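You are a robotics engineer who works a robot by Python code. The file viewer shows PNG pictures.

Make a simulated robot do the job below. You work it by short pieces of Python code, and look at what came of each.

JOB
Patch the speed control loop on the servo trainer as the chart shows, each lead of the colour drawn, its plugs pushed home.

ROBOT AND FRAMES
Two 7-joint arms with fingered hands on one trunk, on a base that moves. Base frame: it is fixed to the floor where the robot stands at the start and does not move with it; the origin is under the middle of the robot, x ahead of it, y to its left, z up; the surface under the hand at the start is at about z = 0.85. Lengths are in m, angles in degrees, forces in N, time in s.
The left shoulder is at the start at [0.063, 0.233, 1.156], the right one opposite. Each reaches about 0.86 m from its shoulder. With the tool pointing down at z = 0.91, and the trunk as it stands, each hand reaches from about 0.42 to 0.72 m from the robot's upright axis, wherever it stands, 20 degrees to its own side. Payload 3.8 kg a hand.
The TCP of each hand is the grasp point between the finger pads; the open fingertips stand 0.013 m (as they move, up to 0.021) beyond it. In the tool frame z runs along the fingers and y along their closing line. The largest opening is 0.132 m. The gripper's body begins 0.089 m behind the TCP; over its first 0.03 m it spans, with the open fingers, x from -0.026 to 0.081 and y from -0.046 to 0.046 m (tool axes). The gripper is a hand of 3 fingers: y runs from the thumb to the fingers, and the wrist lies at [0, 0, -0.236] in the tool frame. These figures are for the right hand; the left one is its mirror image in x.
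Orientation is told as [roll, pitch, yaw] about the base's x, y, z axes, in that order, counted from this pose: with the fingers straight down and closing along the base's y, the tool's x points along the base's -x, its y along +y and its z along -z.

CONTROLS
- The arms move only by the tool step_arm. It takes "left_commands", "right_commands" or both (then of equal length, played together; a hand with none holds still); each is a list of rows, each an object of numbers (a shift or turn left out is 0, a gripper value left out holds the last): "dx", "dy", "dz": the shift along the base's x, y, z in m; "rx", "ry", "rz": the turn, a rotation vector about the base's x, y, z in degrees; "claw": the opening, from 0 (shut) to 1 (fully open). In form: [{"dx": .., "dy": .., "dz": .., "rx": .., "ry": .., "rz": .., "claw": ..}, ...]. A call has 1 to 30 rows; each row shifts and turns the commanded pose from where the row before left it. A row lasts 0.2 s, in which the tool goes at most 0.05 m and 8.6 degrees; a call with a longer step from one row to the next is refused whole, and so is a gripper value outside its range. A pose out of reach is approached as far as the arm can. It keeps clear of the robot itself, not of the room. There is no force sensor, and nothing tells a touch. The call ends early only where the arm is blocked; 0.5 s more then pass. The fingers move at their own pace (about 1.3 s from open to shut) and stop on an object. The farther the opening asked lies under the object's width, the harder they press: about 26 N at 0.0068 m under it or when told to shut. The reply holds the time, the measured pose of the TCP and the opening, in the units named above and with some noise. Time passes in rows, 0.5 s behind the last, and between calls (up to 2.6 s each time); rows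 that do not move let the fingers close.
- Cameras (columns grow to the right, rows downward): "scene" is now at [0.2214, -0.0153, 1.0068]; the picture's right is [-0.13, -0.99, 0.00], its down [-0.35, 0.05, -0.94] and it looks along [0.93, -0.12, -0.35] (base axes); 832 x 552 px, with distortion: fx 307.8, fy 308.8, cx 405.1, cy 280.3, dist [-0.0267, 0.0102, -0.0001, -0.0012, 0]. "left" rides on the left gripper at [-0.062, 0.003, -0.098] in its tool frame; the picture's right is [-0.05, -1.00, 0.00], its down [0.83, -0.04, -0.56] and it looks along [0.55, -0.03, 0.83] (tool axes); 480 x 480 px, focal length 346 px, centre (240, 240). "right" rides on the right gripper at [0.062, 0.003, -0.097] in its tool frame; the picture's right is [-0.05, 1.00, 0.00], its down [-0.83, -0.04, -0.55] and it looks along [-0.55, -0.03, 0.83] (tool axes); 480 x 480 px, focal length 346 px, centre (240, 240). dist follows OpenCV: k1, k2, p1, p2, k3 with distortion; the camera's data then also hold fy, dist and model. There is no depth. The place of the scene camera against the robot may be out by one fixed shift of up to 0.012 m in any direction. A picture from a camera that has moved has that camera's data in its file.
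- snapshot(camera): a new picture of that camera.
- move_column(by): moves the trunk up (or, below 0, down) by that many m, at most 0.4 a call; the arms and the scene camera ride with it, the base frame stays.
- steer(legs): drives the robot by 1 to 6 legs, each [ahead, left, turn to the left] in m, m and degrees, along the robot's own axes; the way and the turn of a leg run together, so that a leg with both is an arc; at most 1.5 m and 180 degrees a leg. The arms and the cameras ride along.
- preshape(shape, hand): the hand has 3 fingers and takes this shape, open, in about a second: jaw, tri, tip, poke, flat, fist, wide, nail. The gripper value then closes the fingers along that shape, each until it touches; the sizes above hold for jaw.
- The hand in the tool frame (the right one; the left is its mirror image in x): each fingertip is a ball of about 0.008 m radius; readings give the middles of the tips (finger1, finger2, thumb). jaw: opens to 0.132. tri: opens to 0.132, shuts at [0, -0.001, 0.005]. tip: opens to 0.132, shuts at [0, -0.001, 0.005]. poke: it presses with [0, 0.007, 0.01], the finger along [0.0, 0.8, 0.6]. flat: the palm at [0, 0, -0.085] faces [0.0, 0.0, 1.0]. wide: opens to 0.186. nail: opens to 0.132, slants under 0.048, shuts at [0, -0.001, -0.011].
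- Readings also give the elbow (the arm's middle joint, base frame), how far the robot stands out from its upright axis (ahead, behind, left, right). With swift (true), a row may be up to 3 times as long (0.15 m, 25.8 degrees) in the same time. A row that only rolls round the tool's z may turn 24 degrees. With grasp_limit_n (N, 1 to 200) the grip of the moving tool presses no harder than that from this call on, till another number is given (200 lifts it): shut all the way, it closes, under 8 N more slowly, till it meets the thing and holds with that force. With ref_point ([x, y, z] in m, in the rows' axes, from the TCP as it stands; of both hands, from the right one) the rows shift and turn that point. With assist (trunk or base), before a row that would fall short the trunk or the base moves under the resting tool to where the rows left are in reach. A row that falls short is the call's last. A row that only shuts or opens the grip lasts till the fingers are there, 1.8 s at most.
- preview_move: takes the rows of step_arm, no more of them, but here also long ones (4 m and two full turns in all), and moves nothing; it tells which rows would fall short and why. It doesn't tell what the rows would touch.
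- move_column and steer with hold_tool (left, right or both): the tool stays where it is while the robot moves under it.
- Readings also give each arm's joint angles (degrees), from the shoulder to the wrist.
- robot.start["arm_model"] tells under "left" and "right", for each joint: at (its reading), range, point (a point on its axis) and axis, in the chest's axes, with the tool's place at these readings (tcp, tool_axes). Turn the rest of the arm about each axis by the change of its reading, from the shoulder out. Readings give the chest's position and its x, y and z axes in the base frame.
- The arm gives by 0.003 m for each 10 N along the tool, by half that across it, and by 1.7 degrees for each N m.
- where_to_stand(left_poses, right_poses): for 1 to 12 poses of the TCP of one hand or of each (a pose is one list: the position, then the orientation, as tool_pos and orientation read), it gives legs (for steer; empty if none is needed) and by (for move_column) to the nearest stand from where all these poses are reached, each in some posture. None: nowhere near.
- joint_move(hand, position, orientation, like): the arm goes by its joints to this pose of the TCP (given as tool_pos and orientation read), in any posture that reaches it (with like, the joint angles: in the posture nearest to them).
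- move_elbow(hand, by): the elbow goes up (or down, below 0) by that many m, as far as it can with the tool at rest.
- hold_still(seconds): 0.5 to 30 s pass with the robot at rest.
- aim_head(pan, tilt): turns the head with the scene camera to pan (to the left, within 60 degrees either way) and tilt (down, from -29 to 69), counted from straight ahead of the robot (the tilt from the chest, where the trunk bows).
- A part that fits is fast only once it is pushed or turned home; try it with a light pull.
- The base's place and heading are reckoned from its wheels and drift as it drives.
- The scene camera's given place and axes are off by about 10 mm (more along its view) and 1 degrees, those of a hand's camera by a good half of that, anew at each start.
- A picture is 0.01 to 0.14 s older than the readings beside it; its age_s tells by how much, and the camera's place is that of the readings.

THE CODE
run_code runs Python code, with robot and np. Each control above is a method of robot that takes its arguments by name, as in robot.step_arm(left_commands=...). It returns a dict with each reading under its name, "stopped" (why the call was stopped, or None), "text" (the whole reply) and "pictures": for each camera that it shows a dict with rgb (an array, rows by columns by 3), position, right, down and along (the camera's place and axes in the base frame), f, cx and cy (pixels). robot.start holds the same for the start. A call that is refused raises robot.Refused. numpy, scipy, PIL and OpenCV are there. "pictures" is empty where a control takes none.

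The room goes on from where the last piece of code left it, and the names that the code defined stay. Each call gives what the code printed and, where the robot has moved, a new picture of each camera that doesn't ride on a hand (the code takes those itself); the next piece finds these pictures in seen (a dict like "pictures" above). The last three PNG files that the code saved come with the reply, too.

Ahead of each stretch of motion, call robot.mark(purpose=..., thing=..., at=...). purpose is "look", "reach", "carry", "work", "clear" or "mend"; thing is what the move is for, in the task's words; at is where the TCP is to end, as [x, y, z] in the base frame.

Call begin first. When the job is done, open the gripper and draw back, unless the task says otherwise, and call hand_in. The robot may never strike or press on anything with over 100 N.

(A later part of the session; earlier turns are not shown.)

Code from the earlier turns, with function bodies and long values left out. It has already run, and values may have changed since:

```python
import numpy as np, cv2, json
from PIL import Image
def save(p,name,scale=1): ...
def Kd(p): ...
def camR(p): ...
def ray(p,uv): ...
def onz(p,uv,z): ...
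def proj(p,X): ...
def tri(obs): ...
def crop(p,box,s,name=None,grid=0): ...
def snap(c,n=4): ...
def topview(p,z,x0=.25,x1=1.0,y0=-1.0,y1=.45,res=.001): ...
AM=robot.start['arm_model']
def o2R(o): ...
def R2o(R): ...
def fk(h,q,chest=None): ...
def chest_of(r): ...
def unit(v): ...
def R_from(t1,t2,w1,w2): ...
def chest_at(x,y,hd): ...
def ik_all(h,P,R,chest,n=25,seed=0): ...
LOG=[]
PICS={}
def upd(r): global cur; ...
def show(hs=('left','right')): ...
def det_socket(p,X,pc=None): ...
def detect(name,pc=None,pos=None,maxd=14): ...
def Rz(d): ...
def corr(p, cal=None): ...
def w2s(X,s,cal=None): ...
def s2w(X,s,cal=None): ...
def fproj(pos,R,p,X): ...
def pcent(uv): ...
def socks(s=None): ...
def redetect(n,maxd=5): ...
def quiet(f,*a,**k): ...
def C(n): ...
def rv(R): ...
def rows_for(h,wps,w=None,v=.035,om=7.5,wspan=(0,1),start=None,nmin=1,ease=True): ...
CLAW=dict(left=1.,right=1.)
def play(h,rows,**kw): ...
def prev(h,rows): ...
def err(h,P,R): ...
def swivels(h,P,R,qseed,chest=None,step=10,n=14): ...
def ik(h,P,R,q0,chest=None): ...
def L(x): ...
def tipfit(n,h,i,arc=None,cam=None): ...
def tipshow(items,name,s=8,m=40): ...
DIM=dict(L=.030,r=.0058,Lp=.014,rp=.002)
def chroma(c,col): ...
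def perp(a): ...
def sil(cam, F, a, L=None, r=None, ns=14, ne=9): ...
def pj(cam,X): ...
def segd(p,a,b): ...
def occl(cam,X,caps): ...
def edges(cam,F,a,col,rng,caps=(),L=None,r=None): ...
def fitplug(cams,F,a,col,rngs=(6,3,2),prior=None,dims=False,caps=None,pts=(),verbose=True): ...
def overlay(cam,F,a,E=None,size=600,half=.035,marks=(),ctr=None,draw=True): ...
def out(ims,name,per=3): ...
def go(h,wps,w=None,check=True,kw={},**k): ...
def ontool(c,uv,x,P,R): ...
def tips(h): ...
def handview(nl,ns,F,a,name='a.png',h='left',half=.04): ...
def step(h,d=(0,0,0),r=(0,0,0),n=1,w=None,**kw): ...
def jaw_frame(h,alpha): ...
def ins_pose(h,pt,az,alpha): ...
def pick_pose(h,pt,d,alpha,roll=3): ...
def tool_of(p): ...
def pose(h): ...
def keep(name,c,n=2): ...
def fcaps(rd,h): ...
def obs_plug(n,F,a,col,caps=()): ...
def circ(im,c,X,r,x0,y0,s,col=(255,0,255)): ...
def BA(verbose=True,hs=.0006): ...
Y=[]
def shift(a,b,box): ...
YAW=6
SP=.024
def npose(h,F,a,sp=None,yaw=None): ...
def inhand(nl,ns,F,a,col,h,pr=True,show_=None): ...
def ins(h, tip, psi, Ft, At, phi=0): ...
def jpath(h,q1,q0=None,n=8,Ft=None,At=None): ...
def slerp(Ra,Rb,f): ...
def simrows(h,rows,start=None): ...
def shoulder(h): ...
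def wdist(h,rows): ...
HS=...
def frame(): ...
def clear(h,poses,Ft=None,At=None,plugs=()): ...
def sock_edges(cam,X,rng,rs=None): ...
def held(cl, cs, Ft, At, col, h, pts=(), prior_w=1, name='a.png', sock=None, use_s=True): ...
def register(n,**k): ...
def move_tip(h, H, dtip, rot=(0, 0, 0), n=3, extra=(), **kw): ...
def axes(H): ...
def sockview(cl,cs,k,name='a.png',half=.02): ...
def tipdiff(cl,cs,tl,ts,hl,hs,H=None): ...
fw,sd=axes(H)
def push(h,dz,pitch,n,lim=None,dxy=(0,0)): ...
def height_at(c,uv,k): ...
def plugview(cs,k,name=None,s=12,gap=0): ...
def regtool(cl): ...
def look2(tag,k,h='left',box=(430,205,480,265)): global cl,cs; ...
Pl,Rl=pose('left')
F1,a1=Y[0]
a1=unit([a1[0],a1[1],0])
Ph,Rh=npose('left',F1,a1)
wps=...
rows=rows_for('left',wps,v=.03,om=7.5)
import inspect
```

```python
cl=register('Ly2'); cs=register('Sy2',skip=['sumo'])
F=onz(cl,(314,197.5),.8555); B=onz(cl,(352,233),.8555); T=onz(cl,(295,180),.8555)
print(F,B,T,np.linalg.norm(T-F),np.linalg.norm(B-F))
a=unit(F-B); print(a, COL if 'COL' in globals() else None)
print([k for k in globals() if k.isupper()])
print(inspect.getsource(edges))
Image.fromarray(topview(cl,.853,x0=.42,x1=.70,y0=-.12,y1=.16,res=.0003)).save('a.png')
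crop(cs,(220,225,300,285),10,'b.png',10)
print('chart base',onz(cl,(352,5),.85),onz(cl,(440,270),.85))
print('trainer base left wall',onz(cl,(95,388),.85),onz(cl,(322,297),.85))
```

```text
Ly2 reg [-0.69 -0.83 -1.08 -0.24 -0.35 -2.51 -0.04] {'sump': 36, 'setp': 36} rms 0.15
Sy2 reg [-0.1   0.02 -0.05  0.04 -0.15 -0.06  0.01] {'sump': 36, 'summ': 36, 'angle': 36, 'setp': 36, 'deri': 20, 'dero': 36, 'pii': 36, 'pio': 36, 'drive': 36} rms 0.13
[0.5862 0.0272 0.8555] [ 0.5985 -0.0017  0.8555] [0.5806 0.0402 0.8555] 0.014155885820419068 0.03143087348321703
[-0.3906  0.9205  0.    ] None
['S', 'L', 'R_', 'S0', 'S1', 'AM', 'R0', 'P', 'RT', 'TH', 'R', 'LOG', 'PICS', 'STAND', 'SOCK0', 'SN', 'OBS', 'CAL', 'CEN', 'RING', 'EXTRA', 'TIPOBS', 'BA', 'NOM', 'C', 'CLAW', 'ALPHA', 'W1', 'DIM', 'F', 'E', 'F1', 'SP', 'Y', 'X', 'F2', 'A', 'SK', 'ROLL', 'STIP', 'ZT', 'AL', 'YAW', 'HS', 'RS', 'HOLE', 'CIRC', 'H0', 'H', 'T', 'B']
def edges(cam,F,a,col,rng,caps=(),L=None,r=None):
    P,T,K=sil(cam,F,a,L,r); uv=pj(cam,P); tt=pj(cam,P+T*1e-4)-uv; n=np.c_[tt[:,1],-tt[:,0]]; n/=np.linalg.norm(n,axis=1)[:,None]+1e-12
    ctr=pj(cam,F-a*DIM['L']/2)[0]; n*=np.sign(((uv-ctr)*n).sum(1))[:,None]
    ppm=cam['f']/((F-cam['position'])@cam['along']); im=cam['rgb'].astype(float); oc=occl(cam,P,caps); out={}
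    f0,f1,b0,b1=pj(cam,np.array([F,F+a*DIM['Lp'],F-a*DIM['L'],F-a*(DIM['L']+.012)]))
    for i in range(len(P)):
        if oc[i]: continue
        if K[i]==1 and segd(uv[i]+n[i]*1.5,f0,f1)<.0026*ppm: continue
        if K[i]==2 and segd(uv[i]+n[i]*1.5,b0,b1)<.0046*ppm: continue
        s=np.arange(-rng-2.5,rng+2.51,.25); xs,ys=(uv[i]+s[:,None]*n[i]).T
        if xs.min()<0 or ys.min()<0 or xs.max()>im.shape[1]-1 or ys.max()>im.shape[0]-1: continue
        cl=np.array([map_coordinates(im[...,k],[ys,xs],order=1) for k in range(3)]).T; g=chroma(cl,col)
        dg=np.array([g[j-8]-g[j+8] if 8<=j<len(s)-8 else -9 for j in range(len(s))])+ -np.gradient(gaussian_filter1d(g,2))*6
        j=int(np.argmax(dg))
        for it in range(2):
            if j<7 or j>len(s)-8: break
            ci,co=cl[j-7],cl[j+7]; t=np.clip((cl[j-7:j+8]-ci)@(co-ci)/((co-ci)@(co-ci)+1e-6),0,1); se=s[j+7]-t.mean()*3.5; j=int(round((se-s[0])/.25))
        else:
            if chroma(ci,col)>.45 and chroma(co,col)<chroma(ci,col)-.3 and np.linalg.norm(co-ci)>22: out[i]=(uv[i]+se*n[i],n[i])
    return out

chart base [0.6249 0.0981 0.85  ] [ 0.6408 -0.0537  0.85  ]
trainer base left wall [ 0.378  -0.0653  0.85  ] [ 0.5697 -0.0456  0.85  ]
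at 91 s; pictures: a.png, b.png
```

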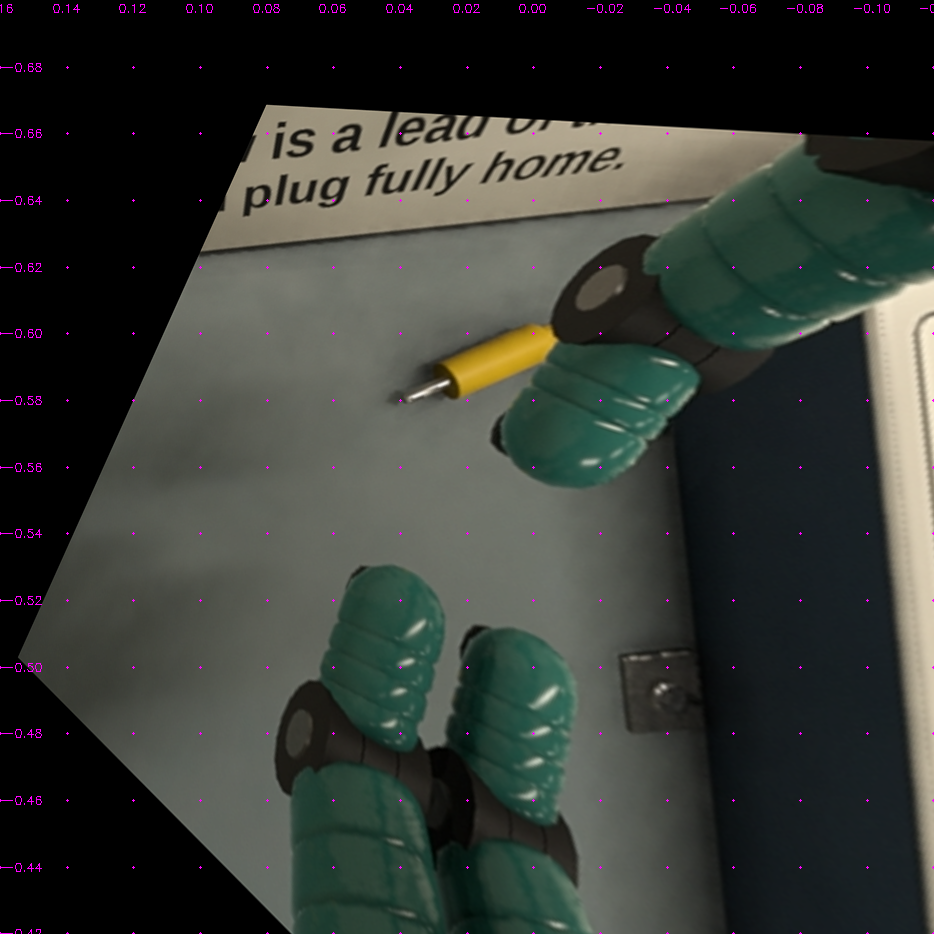

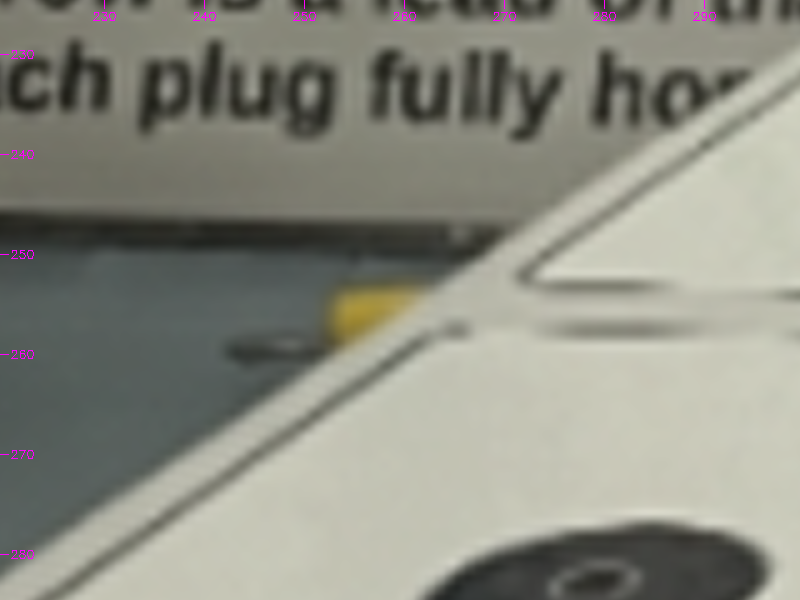

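```python
print((HS*1e3).round(1)); print(AM['left']['range']); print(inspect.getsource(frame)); print(frame()); print(SP,YAW,DIM)
print(type(LOG),len(LOG)); 
seenw=set()
for n,p in PICS.items():
    rd=p.get('rd')
    if rd and 'left_fingertips' in rd:
        t=rd['left_fingertips']; key=(round(t[0][1],3),round(t[0][2],3))
        if key not in seenw: seenw.add(key); print(n,[k for k in rd if 'open' in k or 'claw' in k][:1],t)
print(list(cur.keys()))
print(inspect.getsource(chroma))
```

```text
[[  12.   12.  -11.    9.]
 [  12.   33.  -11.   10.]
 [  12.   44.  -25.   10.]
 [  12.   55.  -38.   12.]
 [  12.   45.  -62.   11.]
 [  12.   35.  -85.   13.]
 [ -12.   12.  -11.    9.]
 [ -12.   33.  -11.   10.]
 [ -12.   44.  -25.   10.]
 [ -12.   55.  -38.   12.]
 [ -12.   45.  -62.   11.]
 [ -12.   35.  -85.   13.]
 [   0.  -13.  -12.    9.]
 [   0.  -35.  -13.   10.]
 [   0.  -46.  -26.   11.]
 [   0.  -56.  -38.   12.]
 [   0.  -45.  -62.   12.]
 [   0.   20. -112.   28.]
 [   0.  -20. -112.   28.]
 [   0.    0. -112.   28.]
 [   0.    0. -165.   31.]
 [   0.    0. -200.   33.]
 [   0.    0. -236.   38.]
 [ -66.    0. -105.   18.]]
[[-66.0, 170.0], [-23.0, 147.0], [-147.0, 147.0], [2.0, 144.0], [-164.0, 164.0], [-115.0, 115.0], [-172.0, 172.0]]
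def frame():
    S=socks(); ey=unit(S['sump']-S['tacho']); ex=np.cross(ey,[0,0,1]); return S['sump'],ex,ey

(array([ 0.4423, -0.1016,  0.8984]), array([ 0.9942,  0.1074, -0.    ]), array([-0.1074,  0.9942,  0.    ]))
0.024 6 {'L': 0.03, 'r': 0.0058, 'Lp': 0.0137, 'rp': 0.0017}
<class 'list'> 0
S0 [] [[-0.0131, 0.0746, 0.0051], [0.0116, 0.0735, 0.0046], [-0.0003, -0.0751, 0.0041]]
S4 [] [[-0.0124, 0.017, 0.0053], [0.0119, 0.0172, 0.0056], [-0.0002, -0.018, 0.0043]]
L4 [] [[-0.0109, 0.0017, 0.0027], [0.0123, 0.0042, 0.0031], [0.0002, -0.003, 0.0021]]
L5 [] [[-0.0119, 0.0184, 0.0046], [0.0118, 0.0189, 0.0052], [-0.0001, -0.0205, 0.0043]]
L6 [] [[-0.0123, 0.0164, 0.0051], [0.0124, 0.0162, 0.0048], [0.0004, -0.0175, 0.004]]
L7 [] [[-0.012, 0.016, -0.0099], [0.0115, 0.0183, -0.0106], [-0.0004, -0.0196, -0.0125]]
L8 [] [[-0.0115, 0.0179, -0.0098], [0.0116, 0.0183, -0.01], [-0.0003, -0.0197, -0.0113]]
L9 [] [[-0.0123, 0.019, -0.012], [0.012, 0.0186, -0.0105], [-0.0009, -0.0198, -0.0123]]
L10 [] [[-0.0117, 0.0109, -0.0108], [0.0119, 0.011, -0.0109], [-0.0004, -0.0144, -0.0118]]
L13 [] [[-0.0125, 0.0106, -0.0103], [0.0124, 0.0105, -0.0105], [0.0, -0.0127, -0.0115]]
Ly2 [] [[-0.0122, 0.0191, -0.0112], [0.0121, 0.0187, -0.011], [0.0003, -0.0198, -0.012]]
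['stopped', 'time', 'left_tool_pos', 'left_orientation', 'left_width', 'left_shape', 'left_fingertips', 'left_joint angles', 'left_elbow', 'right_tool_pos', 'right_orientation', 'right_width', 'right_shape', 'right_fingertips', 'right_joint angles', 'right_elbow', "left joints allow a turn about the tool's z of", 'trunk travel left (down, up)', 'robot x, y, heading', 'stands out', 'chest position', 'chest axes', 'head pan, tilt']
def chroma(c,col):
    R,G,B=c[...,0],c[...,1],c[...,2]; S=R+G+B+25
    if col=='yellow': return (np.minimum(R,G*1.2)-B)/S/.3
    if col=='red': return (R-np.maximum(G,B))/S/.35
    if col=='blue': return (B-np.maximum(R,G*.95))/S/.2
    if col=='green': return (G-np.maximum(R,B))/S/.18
at 91 s; pictures: none, as the robot has not moved
```

```python
def onbench(z=.8558): return lambda F,a: np.array([(F[2]-z)/.0005,a[2]/.02])
F,a,E=fitplug([cl],F,a,'yellow',prior=onbench(),caps=[fcaps(PICS['Ly2']['rd'],'left')])
out([overlay(cl,F,a,E[0],700,.035),overlay(cs,F,a,None,700,.035)],'a.png')
Fy,ay=F.copy(),a.copy()
print(cur["left joints allow a turn about the tool's z of"])
P,R=npose('left',Fy,ay); print(P,R2o(R),R[:,0],R[:,1])
cb0,cb1=np.array([0.6249,0.0981,.85]),np.array([0.6408,-0.0537,.85]); ct=unit(cb0-cb1); cn=np.cross(ct,[0,0,1]); CN=-cn*.866+np.array([0,0,.5])
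def chartd(X): return (X-cb1)@CN
def hs_at(w):
    H=HS.copy(); d=(w/2+.008-.012)
    for i,k in zip(range(17),[1,1,.85,.7,.35,0]*2+[1,1,.85,.7,.35]): H[i,1]+=np.sign(H[i,1])*d*k
    return H
def trd(X):
    o,ex,ey=frame(); u,v=(X-o)@ex,(X-o)@ey
    return np.linalg.norm(np.maximum(0,np.c_[np.abs(u-.05)-.123,np.abs(v+.205)-.25,X[:,2]-(o[2]-.0008)]),axis=1)
for sh in (0,.01,.015,.02,.025,.03):
  for dyaw in (0,-10,10):
    P1=P-R[:,1]*sh; P1[2]=.847; H=hs_at(.02); X=P1+H[:,:3]@(Rz(dyaw)@R).T
    print(sh,dyaw,'chart %.1f trainer %.1f'%((chartd(X)-H[:,3]).min()*1e3,(trd(X)-H[:,3]).min()*1e3))
Ph=P-R[:,1]*.02; Ph[2]=.905; Rh=R
P0,R0_=pose('left'); wps=[((P0+Ph)/2+[-.005,0,.004],slerp(R0_,Rh,.5)),(Ph,Rh)]
rows=rows_for('left',wps,w=.062,om=8); prev('left',rows); print(ik('left',Ph,Rh,np.array(cur['left_joint angles'])+[0,0,0,0,0,0,130]).round())
```

```text
F [0.5857 0.0275 0.8555] a [-0.3846  0.9199  0.076 ] dims [0.03   0.0058] n [38] rms 0.43 sd mm [0.12 0.35 0.61] deg [0.6 1.3]
[180.0, -160.0]
[0.5954 0.0055 0.8602] [  0.       0.     -73.3096] [-0.2872  0.9579  0.    ] [0.9579 0.2872 0.    ]
0 0 chart -13.1 trainer 22.0
0 -10 chart -12.2 trainer 25.3
0 10 chart -12.4 trainer 11.9
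0.01 0 chart -4.6 trainer 20.2
0.01 -10 chart -3.7 trainer 22.3
0.01 10 chart -3.9 trainer 10.1
0.015 0 chart -0.3 trainer 19.3
0.015 -10 chart 0.6 trainer 21.4
0.015 10 chart 0.4 trainer 9.2
0.02 0 chart 3.9 trainer 18.4
0.02 -10 chart 4.9 trainer 20.5
0.02 10 chart 4.6 trainer 8.2
0.025 0 chart 8.2 trainer 17.4
0.025 -10 chart 9.1 trainer 19.3
0.025 10 chart 8.9 trainer 7.3
0.03 0 chart 12.4 trainer 16.5
0.03 -10 chart 13.4 trainer 17.9
0.03 10 chart 13.1 trainer 6.4
19 rows: every row is in reach
left fingertips at the last pose, as now bent (base frame): [[0.598, -0.008, 0.917], [0.591, 0.015, 0.917], [0.557, -0.008, 0.918]]
[  77.   49.  -39.   89. -108.  108.  240.]
at 91 s; pictures: scene, a.png
```

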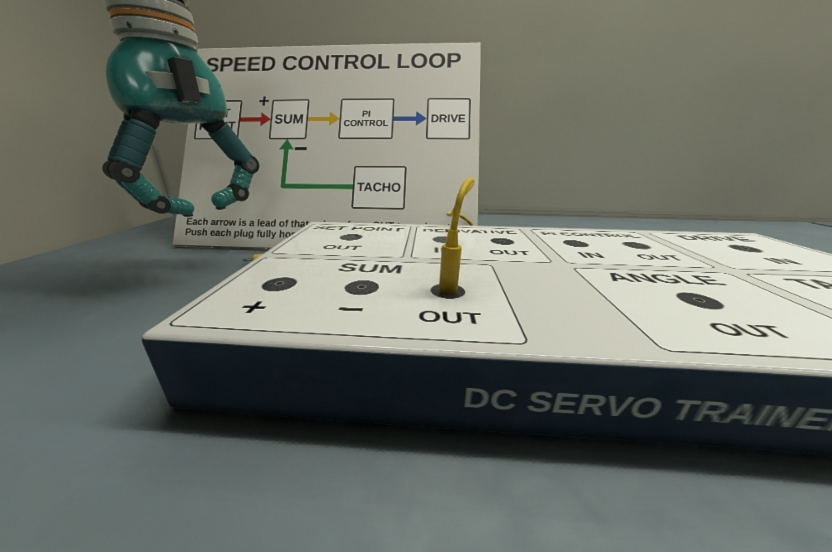

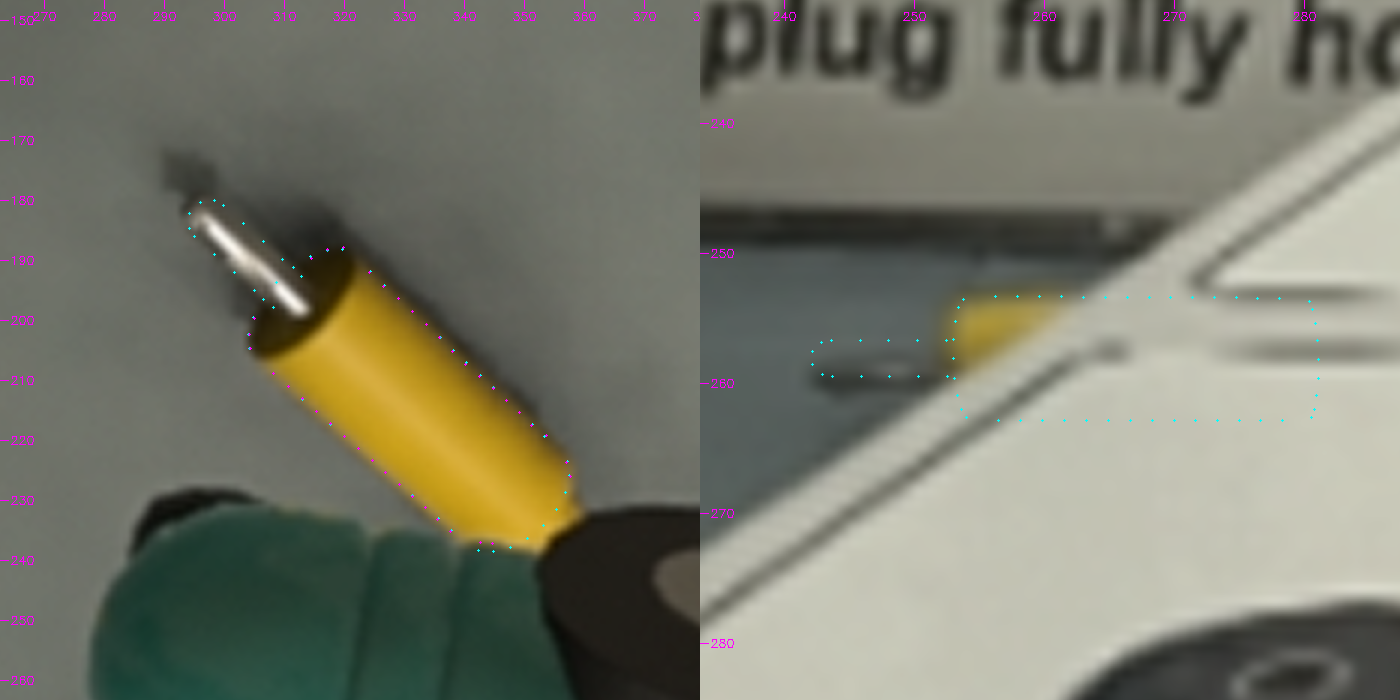

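```python
robot.mark(purpose='reach',thing='second plug of the yellow lead',at=[0.575,0.0,0.86])
r=go('left',wps,w=.064,om=8)
keep('Ly3','left',2); keep('Sy3','scene',2)
save(PICS['Ly3'],'a.png',2); crop(PICS['Sy3'],(100,60,400,300),4,'b.png',20)
```

```text
t 95.8 stopped None base [0.0555, -0.2514, 5.2] chest [0.0725, -0.2482, 1.1371] head [4.9, 25.0]
left [0.5765, -0.0031, 0.9061] [-0.1, -0.1, -73.3] w 0.0629 q [85.2, 55.0, -53.5, 89.6, -97.9, 98.5, -117.7] elb [0.3499, 0.1862, 1.0999] 
   tips [[-0.0119, 0.0391, -0.0013], [0.012, 0.0403, 0.0003], [0.0003, -0.0421, -0.0009]]
err mm [ 0.1 -2.1 -0.3] deg [-0.12  0.08 -0.05]
at 96 s; pictures: scene, a.png, b.png
```

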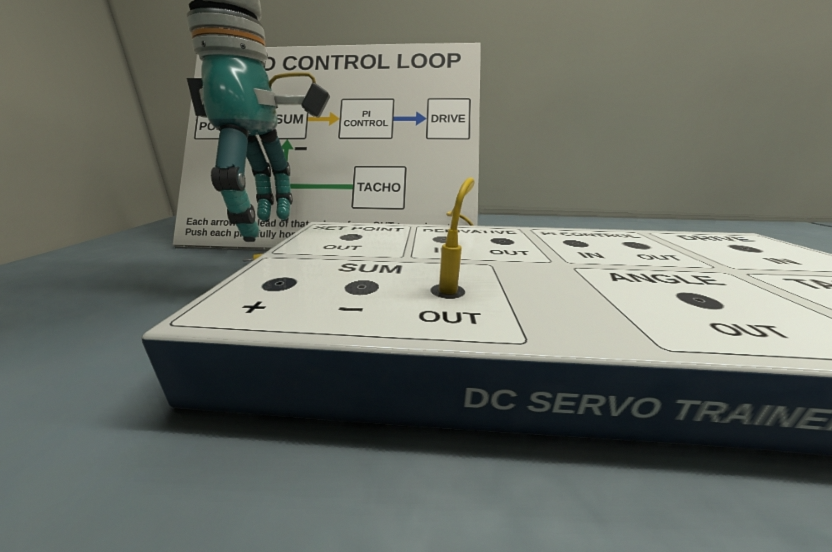

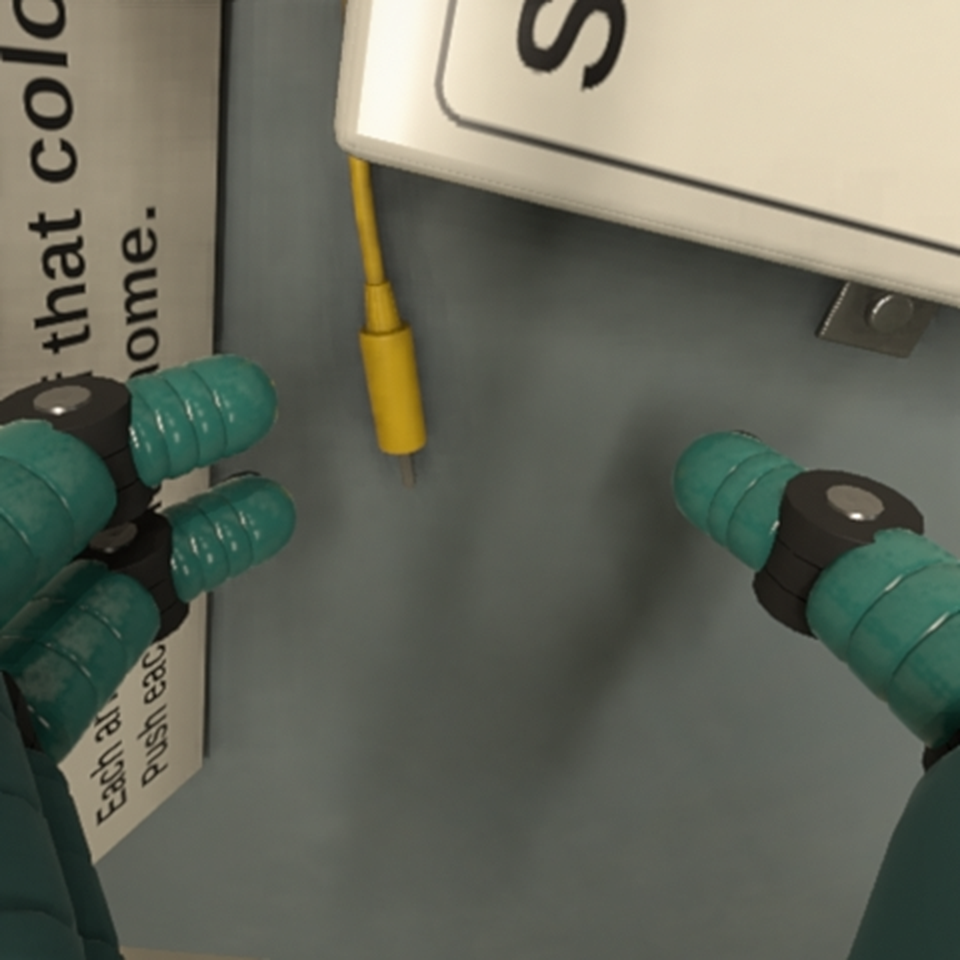

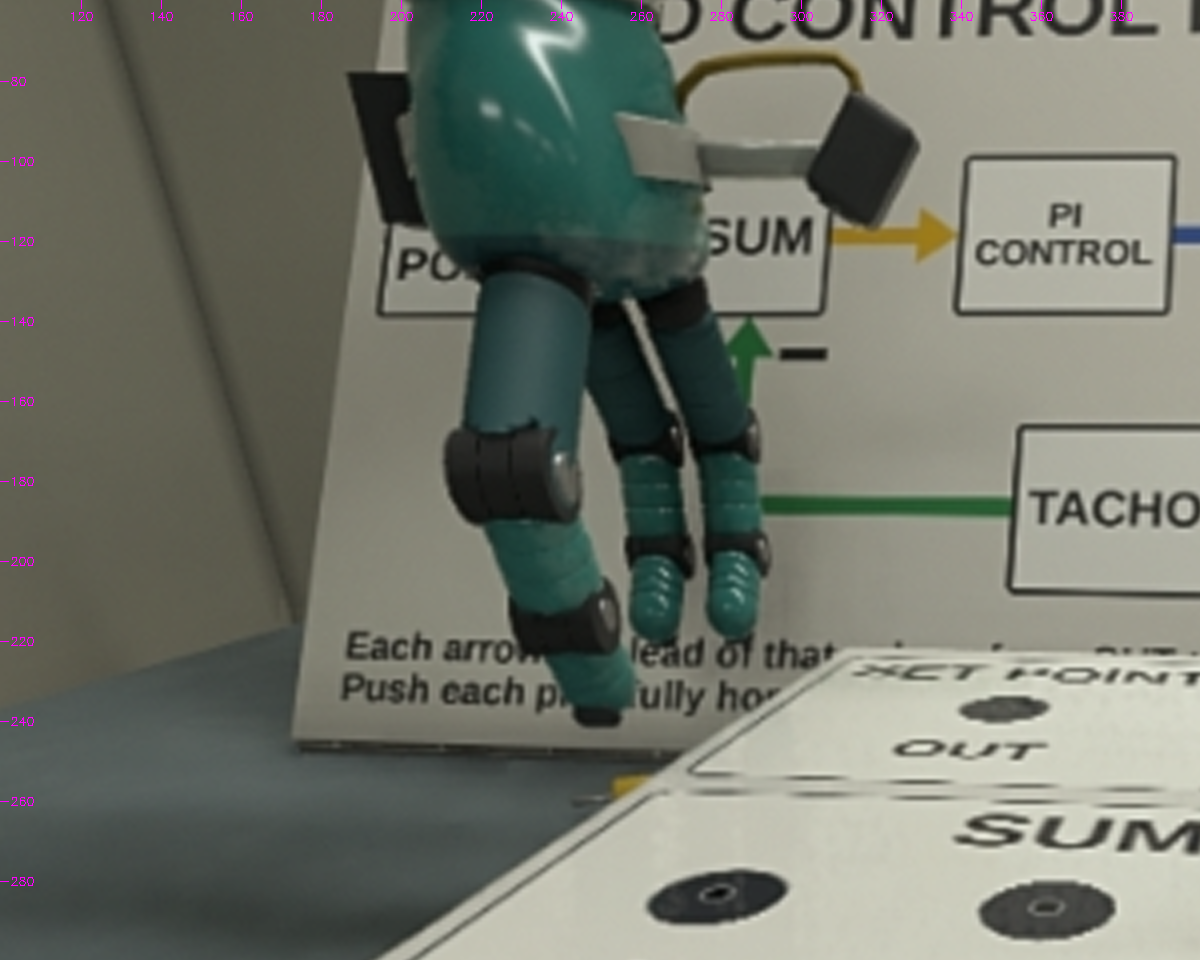

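```python
cl=C('Ly3'); cs=register('Sy3',skip=['sumo'])
F,a,E=fitplug([cl],Fy,ay,'yellow',prior=onbench(),caps=[[]])
F2,a2,E=fitplug([cl,C('Ly2')],Fy,ay,'yellow',caps=[[],fcaps(PICS['Ly2']['rd'],'left')],prior=lambda F,a:np.array([(F[2]-.8558)/.002,a[2]/.03]))
print('chart',[onz(cl,uv,.85) for uv in [(112,2),(108,200),(103,378)]])
print('corner top',onz(cl,(169,70),.8965),'edge',onz(cl,(470,152),.895))
print('cable',[onz(cl,uv,.855) for uv in [(179,82),(183,110),(188,140),(193,166)]])
def intool(n,uv,x):
    p=PICS[n]; c=corr(p); Pt,Rt=tool_of(p); o=Rt.T@(c['position']-Pt); v=Rt.T@ray(c,uv); return ((o+v*(x-o[0])/v[0])*1e3).round(1)
print('w63',intool('Ly3',(31,200),-.021),intool('Ly3',(56,269),.003),intool('Ly3',(427.5,251),-.0105))
print('w21',intool('Ly2',(90.5,203),-.021),intool('Ly2',(386,246.5),-.0105))
def intool_s(n,uv,x):
    c=C(n); Pt,Rt=tool_of(PICS[n.replace('S','L')]); o=Rt.T@(c['position']-Pt); v=Rt.T@ray(c,uv); return ((o+v*(x-o[0])/v[0])*1e3).round(1)
print('head w21: finger k2',intool_s('Sy2',(160.7,205),.021),'k1',intool_s('Sy2',(126.5,172),.022),'thumb k2',intool_s('Sy2',(241.5,192.5),.0105),'k1',intool_s('Sy2',(252,165),.012))
print('head w63: thumb k2',intool_s('Sy3',(251.7,212),-.0105),'k1',intool_s('Sy3',(241,179.5),-.012))
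out([overlay(cl,F,a,None,800,.06)],'a.png')
```

```text
Sy3 reg [-0.09  0.02 -0.    0.07 -0.05  0.    0.01] {'sump': 36, 'summ': 36, 'angle': 36, 'setp': 36, 'deri': 20, 'dero': 36, 'pii': 36, 'pio': 36, 'drive': 36} rms 0.13
F [0.586  0.0263 0.8547] a [-0.3957  0.918  -0.0256] dims [0.03   0.0058] n [38] rms 0.28 sd mm [0.13 0.44 0.71] deg [1.2 1.4]
F [0.586  0.0272 0.8532] a [-0.3997  0.9165  0.0136] dims [0.03   0.0058] n [38, 37] rms 0.43 sd mm [0.1  0.14 0.29] deg [0.5 0.8]
chart [array([ 0.6411, -0.0495,  0.85  ]), array([0.632 , 0.0324, 0.85  ]), array([0.6168, 0.1779, 0.85  ])]
corner top [ 0.611  -0.0426  0.8965] edge [ 0.5133 -0.0506  0.895 ]
cable [array([ 0.6113, -0.0322,  0.855 ]), array([ 0.6072, -0.0224,  0.855 ]), array([ 0.6021, -0.011 ,  0.855 ]), array([ 0.597 , -0.0002,  0.855 ])]
w63 [-21.   53.8 -19.9] [  3.   54.4 -17.7] [-10.5 -51.1 -22.1]
w21 [-21.   38.8 -20.5] [-10.5 -40.1 -20.5]
head w21: finger k2 [ 21.   40.3 -16.7] k1 [ 22.   57.2 -46.9] thumb k2 [ 10.5 -40.8 -18. ] k1 [ 12.  -58.  -46.5]
head w63: thumb k2 [-10.5 -57.4 -21.6] k1 [-12.  -70.5 -51.5]
at 96 s; pictures: a.png
```

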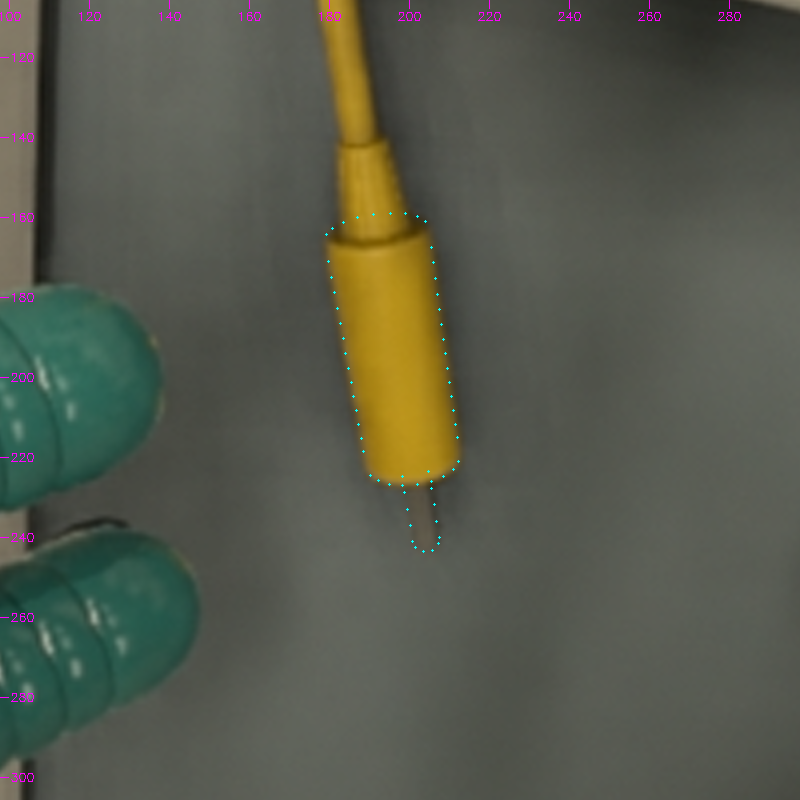

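```python
Fy=np.array([.586,.0268,.8555]); ay=unit([-.395,.918,0])
P,R=npose('left',Fy,ay); Pg=P-R[:,1]*.022; Pg[2]=.859
P0,R0_=pose('left'); print(P0,Pg)
r=go('left',[(Pg+[0,0,.015],R),(Pg,R)],v=.016)
keep('Ly4','left',2); keep('Sy4','scene',1)
cl=C('Ly4'); F,a,E=fitplug([cl,C('Ly3')],Fy,ay,'yellow',caps=[fcaps(cur,'left'),[]],prior=lambda F,a:np.array([(F[2]-.8558)/.002,a[2]/.03]))
Pt,Rt=tool_of(PICS['Ly4']); print('plug in tool',(Rt.T@(F-Pt)*1e3).round(1),Rt.T@a)
save(PICS['Ly4'],'a.png',2)
```

```text
[ 0.5764 -0.0024  0.9047] [ 0.575  -0.0016  0.859 ]
t 97.3 stopped None base [0.0555, -0.2514, 5.2] chest [0.0724, -0.2482, 1.1372] head [4.9, 25.0]
left [0.5742, -0.0019, 0.8588] [0.0, -0.1, -72.7] w 0.0629 q [81.4, 54.0, -55.4, 89.3, -101.0, 94.2, -117.7] elb [0.344, 0.1885, 1.0827] 
   tips [[-0.0119, 0.0391, -0.0013], [0.012, 0.0403, 0.0003], [0.0003, -0.0421, -0.0009]]
err mm [-0.8  0.9 -0.9] deg [-0.14  0.07 -0.06]
F [0.5857 0.027  0.854 ] a [-0.3962  0.918  -0.0195] dims [0.03   0.0058] n [38, 38] rms 0.37 sd mm [0.09 0.24 0.31] deg [0.7 0.8]
plug in tool [23.  19.2  4. ] [ 0.9941 -0.1066  0.0177]
at 97 s; pictures: scene, a.png
```

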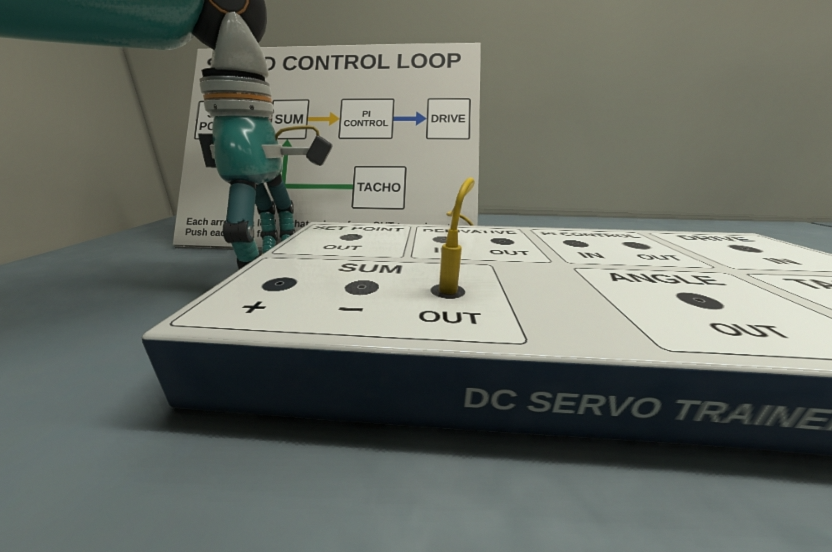

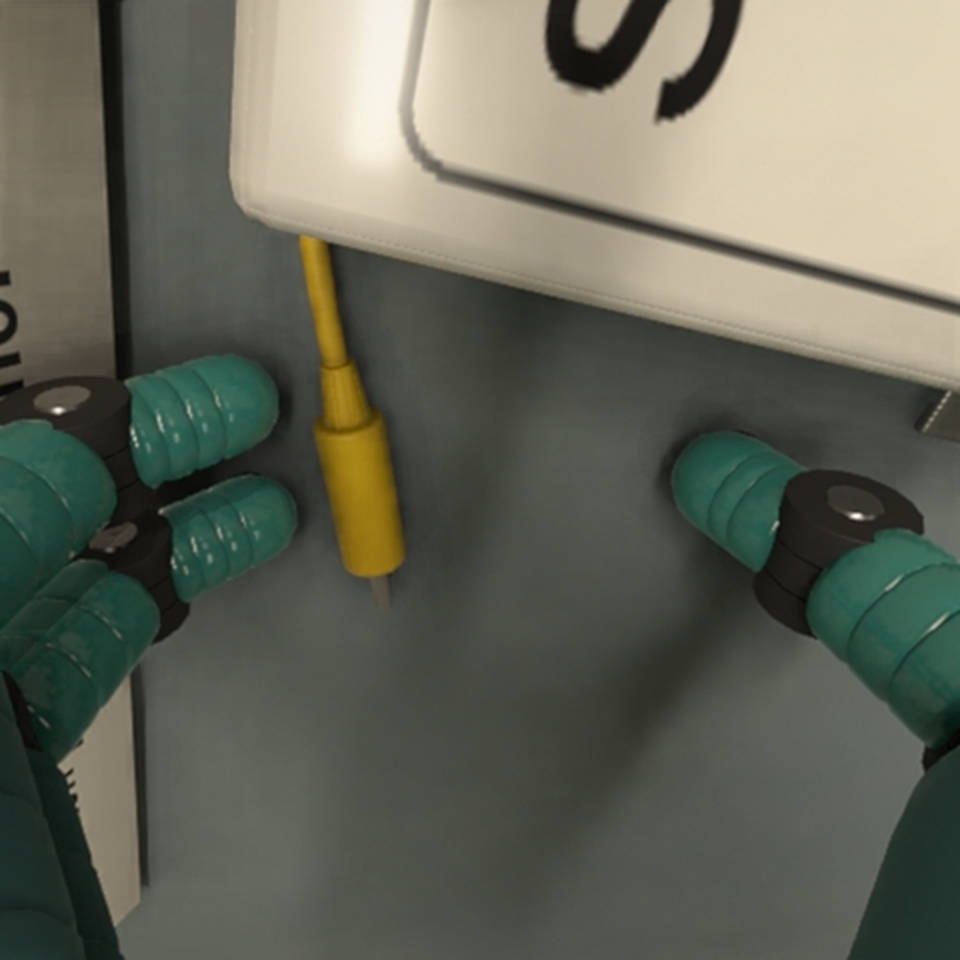

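```python
robot.mark(purpose='work',thing='second plug of the yellow lead (sweep it clear of the chart)',at=[0.575,0.0,0.848])
rows=[dict(dz=-.0017,claw=w/.132) for w in (.059,.055,.051,.047)]
r=play('left',rows); show(['left'])
keep('Ly5','left',2); save(PICS['Ly5'],'a.png',2)
```

```text
t 98.6 stopped None base [0.0555, -0.2514, 5.2] chest [0.0724, -0.2482, 1.1371] head [4.9, 25.0]
left [0.5744, -0.0014, 0.8542] [-0.1, -0.1, -72.7] w 0.0443 q [80.9, 53.7, -55.7, 89.0, -101.5, 93.5, -117.8] elb [0.3437, 0.1868, 1.0768] 
   tips [[-0.0114, 0.0297, -0.0088], [0.0125, 0.0301, -0.0087], [-0.0002, -0.029, -0.0118]]
at 99 s; pictures: scene, a.png
```

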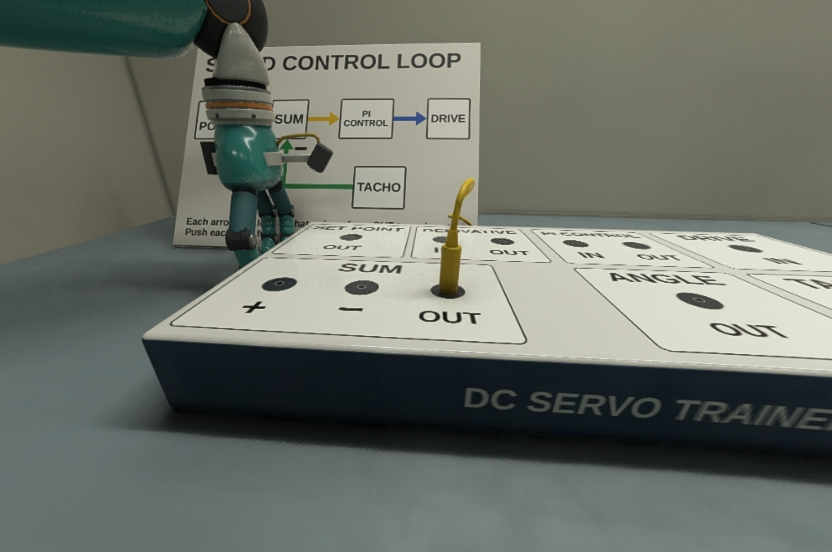

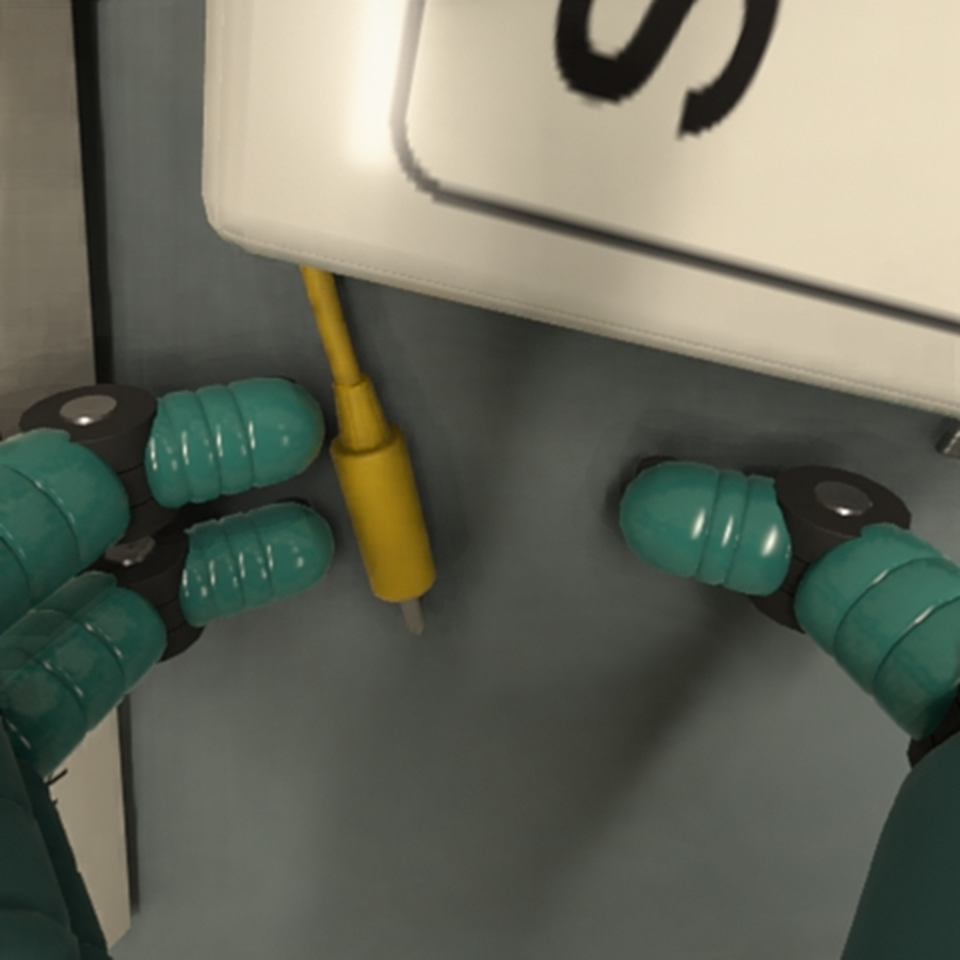

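```python
rows=[dict(dz=dz,claw=w/.132) for w,dz in ((.043,-.002),(.039,-.0015),(.035,-.0005),(.031,0),(.027,0),(.023,0))]
r=play('left',rows); show(['left'])
keep('Ly6','left',2); cl=C('Ly6'); Pt,Rt=tool_of(PICS['Ly6']); print(Pt)
save(PICS['Ly6'],'a.png',2)
```

```text
t 100.2 stopped None base [0.0555, -0.2514, 5.2] chest [0.0724, -0.2482, 1.1371] head [4.9, 25.0]
left [0.5744, -0.0026, 0.8508] [-0.1, -0.1, -72.7] w 0.0245 q [80.6, 53.5, -55.9, 88.9, -101.8, 93.1, -117.9] elb [0.3467, 0.187, 1.0763] 
   tips [[-0.0111, 0.0219, -0.0115], [0.0126, 0.0212, -0.011], [0.0005, -0.0209, -0.012]]
[ 0.5747 -0.0005  0.8493]
at 101 s; pictures: scene, a.png
```

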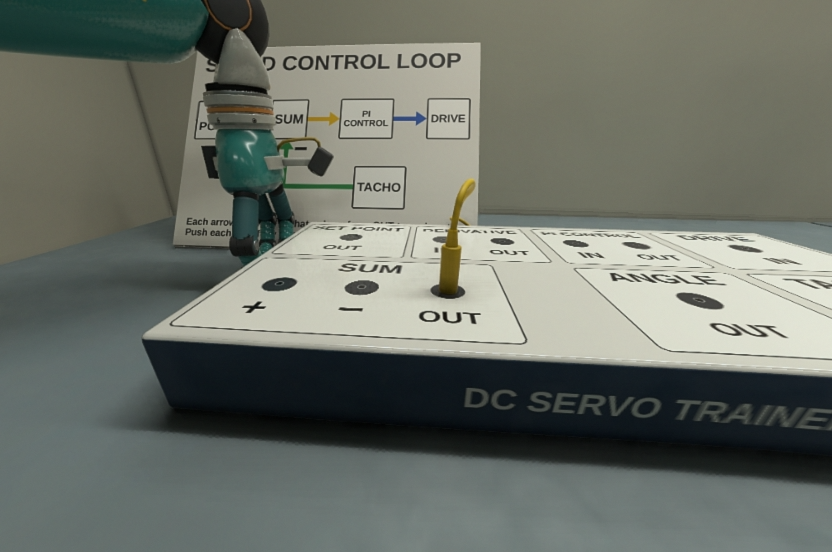

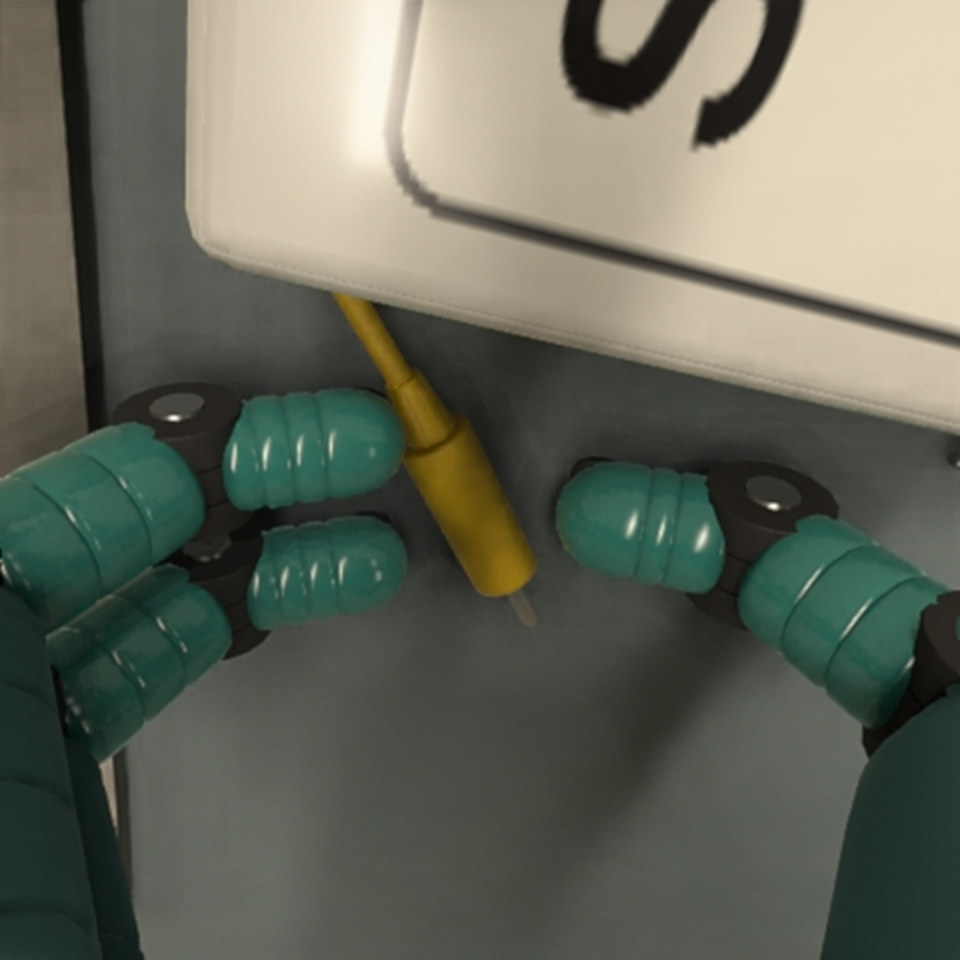

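```python
F0=onz(cl,(252,287),.8545); B0=onz(cl,(218,217),.8545)
F,a,E=fitplug([cl],F0,F0-B0,'yellow',prior=onbench(.8545),caps=[fcaps(cur,'left')])
print('plug in tool',(Rt.T@(F-Pt)*1e3).round(1),Rt.T@a, np.degrees(np.arctan2(a[1],a[0])))
out([overlay(cl,F,a,E[0],800,.035)],'a.png')
def hs_at(w):
    t=w/2+.008; H=[]
    for x,sg,r in((.012,1,.0095),(-.012,1,.0095),(0,-1,.0105)):
        for dx in(-.005,.005):
            H+=[(x+dx,sg*(t+.021),-.018,r),(x+dx,sg*(.0575+(t-.019)*.62),-.047,r+.002),(x+dx,sg*(t+.03),-.032,r)]
        H+=[(x,sg*t,-.011,.0085)]
    return np.r_[np.array(H),HS[17:]]
for dyaw in(0,5,10,15):
  for sh in(0,.004,.008):
    R1=Rz(dyaw)@Rt; P1=Pt+Rt[:,1]*sh; P1[2]=.847; H=hs_at(.024); X=P1+H[:,:3]@R1.T
    print(dyaw,sh,'chart %.1f trainer %.1f'%((chartd(X)-H[:,3]).min()*1e3,(trd(X)-H[:,3]).min()*1e3))
```

```text
F [0.5649 0.0143 0.8557] a [-0.6524  0.754  -0.0766] dims [0.03   0.0058] n [38] rms 0.56 sd mm [0.19 0.37 0.43] deg [1.1 0.9]
plug in tool [17.  -4.9 -6.5] [ 0.9135 -0.3995  0.0771] 130.8702904861946
0 0 chart 10.3 trainer 12.7
0 0.004 chart 6.9 trainer 13.5
0 0.008 chart 3.5 trainer 14.3
5 0 chart 10.1 trainer 7.9
5 0.004 chart 6.7 trainer 8.7
5 0.008 chart 3.3 trainer 9.4
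10 0 chart 10.3 trainer 3.2
10 0.004 chart 6.9 trainer 4.0
10 0.008 chart 3.5 trainer 4.8
15 0 chart 10.9 trainer -1.2
15 0.004 chart 7.5 trainer -0.5
15 0.008 chart 4.1 trainer 0.3
at 101 s; pictures: a.png
```

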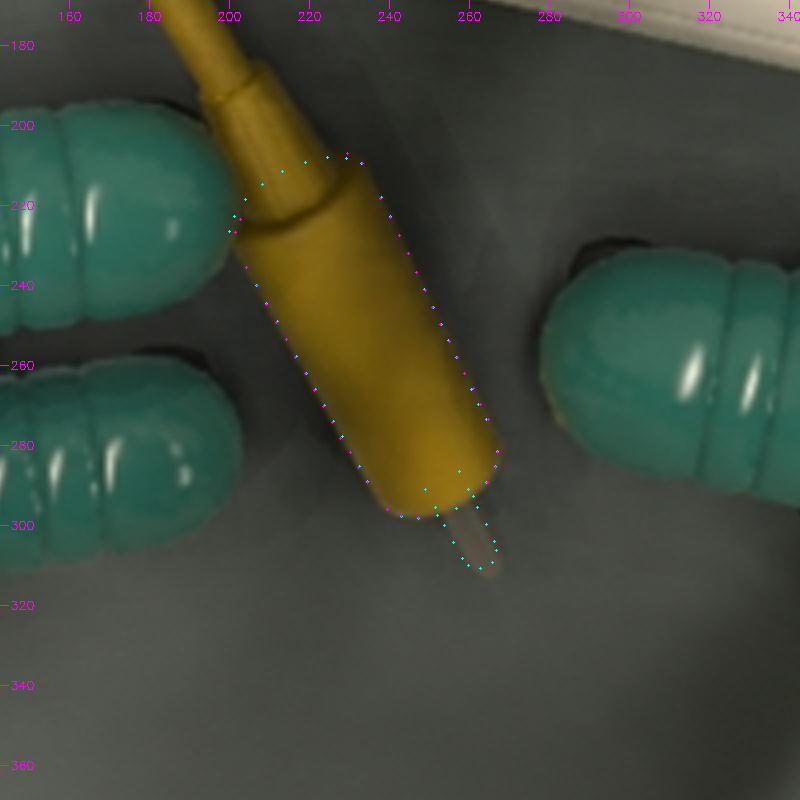

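```python
robot.mark(purpose='reach',thing='second plug of the yellow lead',at=[0.580,-0.006,0.846])
d=Rt@np.array([-.0058,.0038,0])
rows=[dict(dx=float(d[0]/2),dy=float(d[1]/2),rz=1.,dz=-.0005) for i in range(2)]+[dict(dz=-.0042)]
r=play('left',rows); show(['left'])
keep('Ly7','left',2); cl=C('Ly7'); Pt,Rt=tool_of(PICS['Ly7']); print(Pt)
F,a,E=fitplug([cl],F,a,'yellow',prior=onbench(.8545),caps=[fcaps(cur,'left')],rngs=(12,6,3,2))
print('plug in tool',(Rt.T@(F-Pt)*1e3).round(1),Rt.T@a)
save(PICS['Ly7'],'a.png',2); out([overlay(cl,F,a,E[0],700,.035)],'b.png')
```

```text
t 101.4 stopped None base [0.0555, -0.2514, 5.2] chest [0.0722, -0.2482, 1.1373] head [4.9, 25.0]
left [0.5812, -0.007, 0.8481] [0.0, -0.1, -70.6] w 0.0236 q [81.0, 52.1, -56.2, 87.1, -102.4, 92.9, -116.1] elb [0.3496, 0.1798, 1.074] 
   tips [[-0.0119, 0.019, -0.0103], [0.0123, 0.0191, -0.0114], [0.0005, -0.0209, -0.012]]
[ 0.582  -0.0048  0.8457]
F [0.5685 0.0161 0.8557] a [-0.636   0.7691 -0.0631] dims [0.03   0.0058] n [36] rms 0.34 sd mm [0.2  0.35 0.36] deg [0.8 0.7]
plug in tool [ 24.2  -5.7 -10. ] [ 0.937  -0.3439  0.0609]
at 101 s; pictures: scene, a.png, b.png
```

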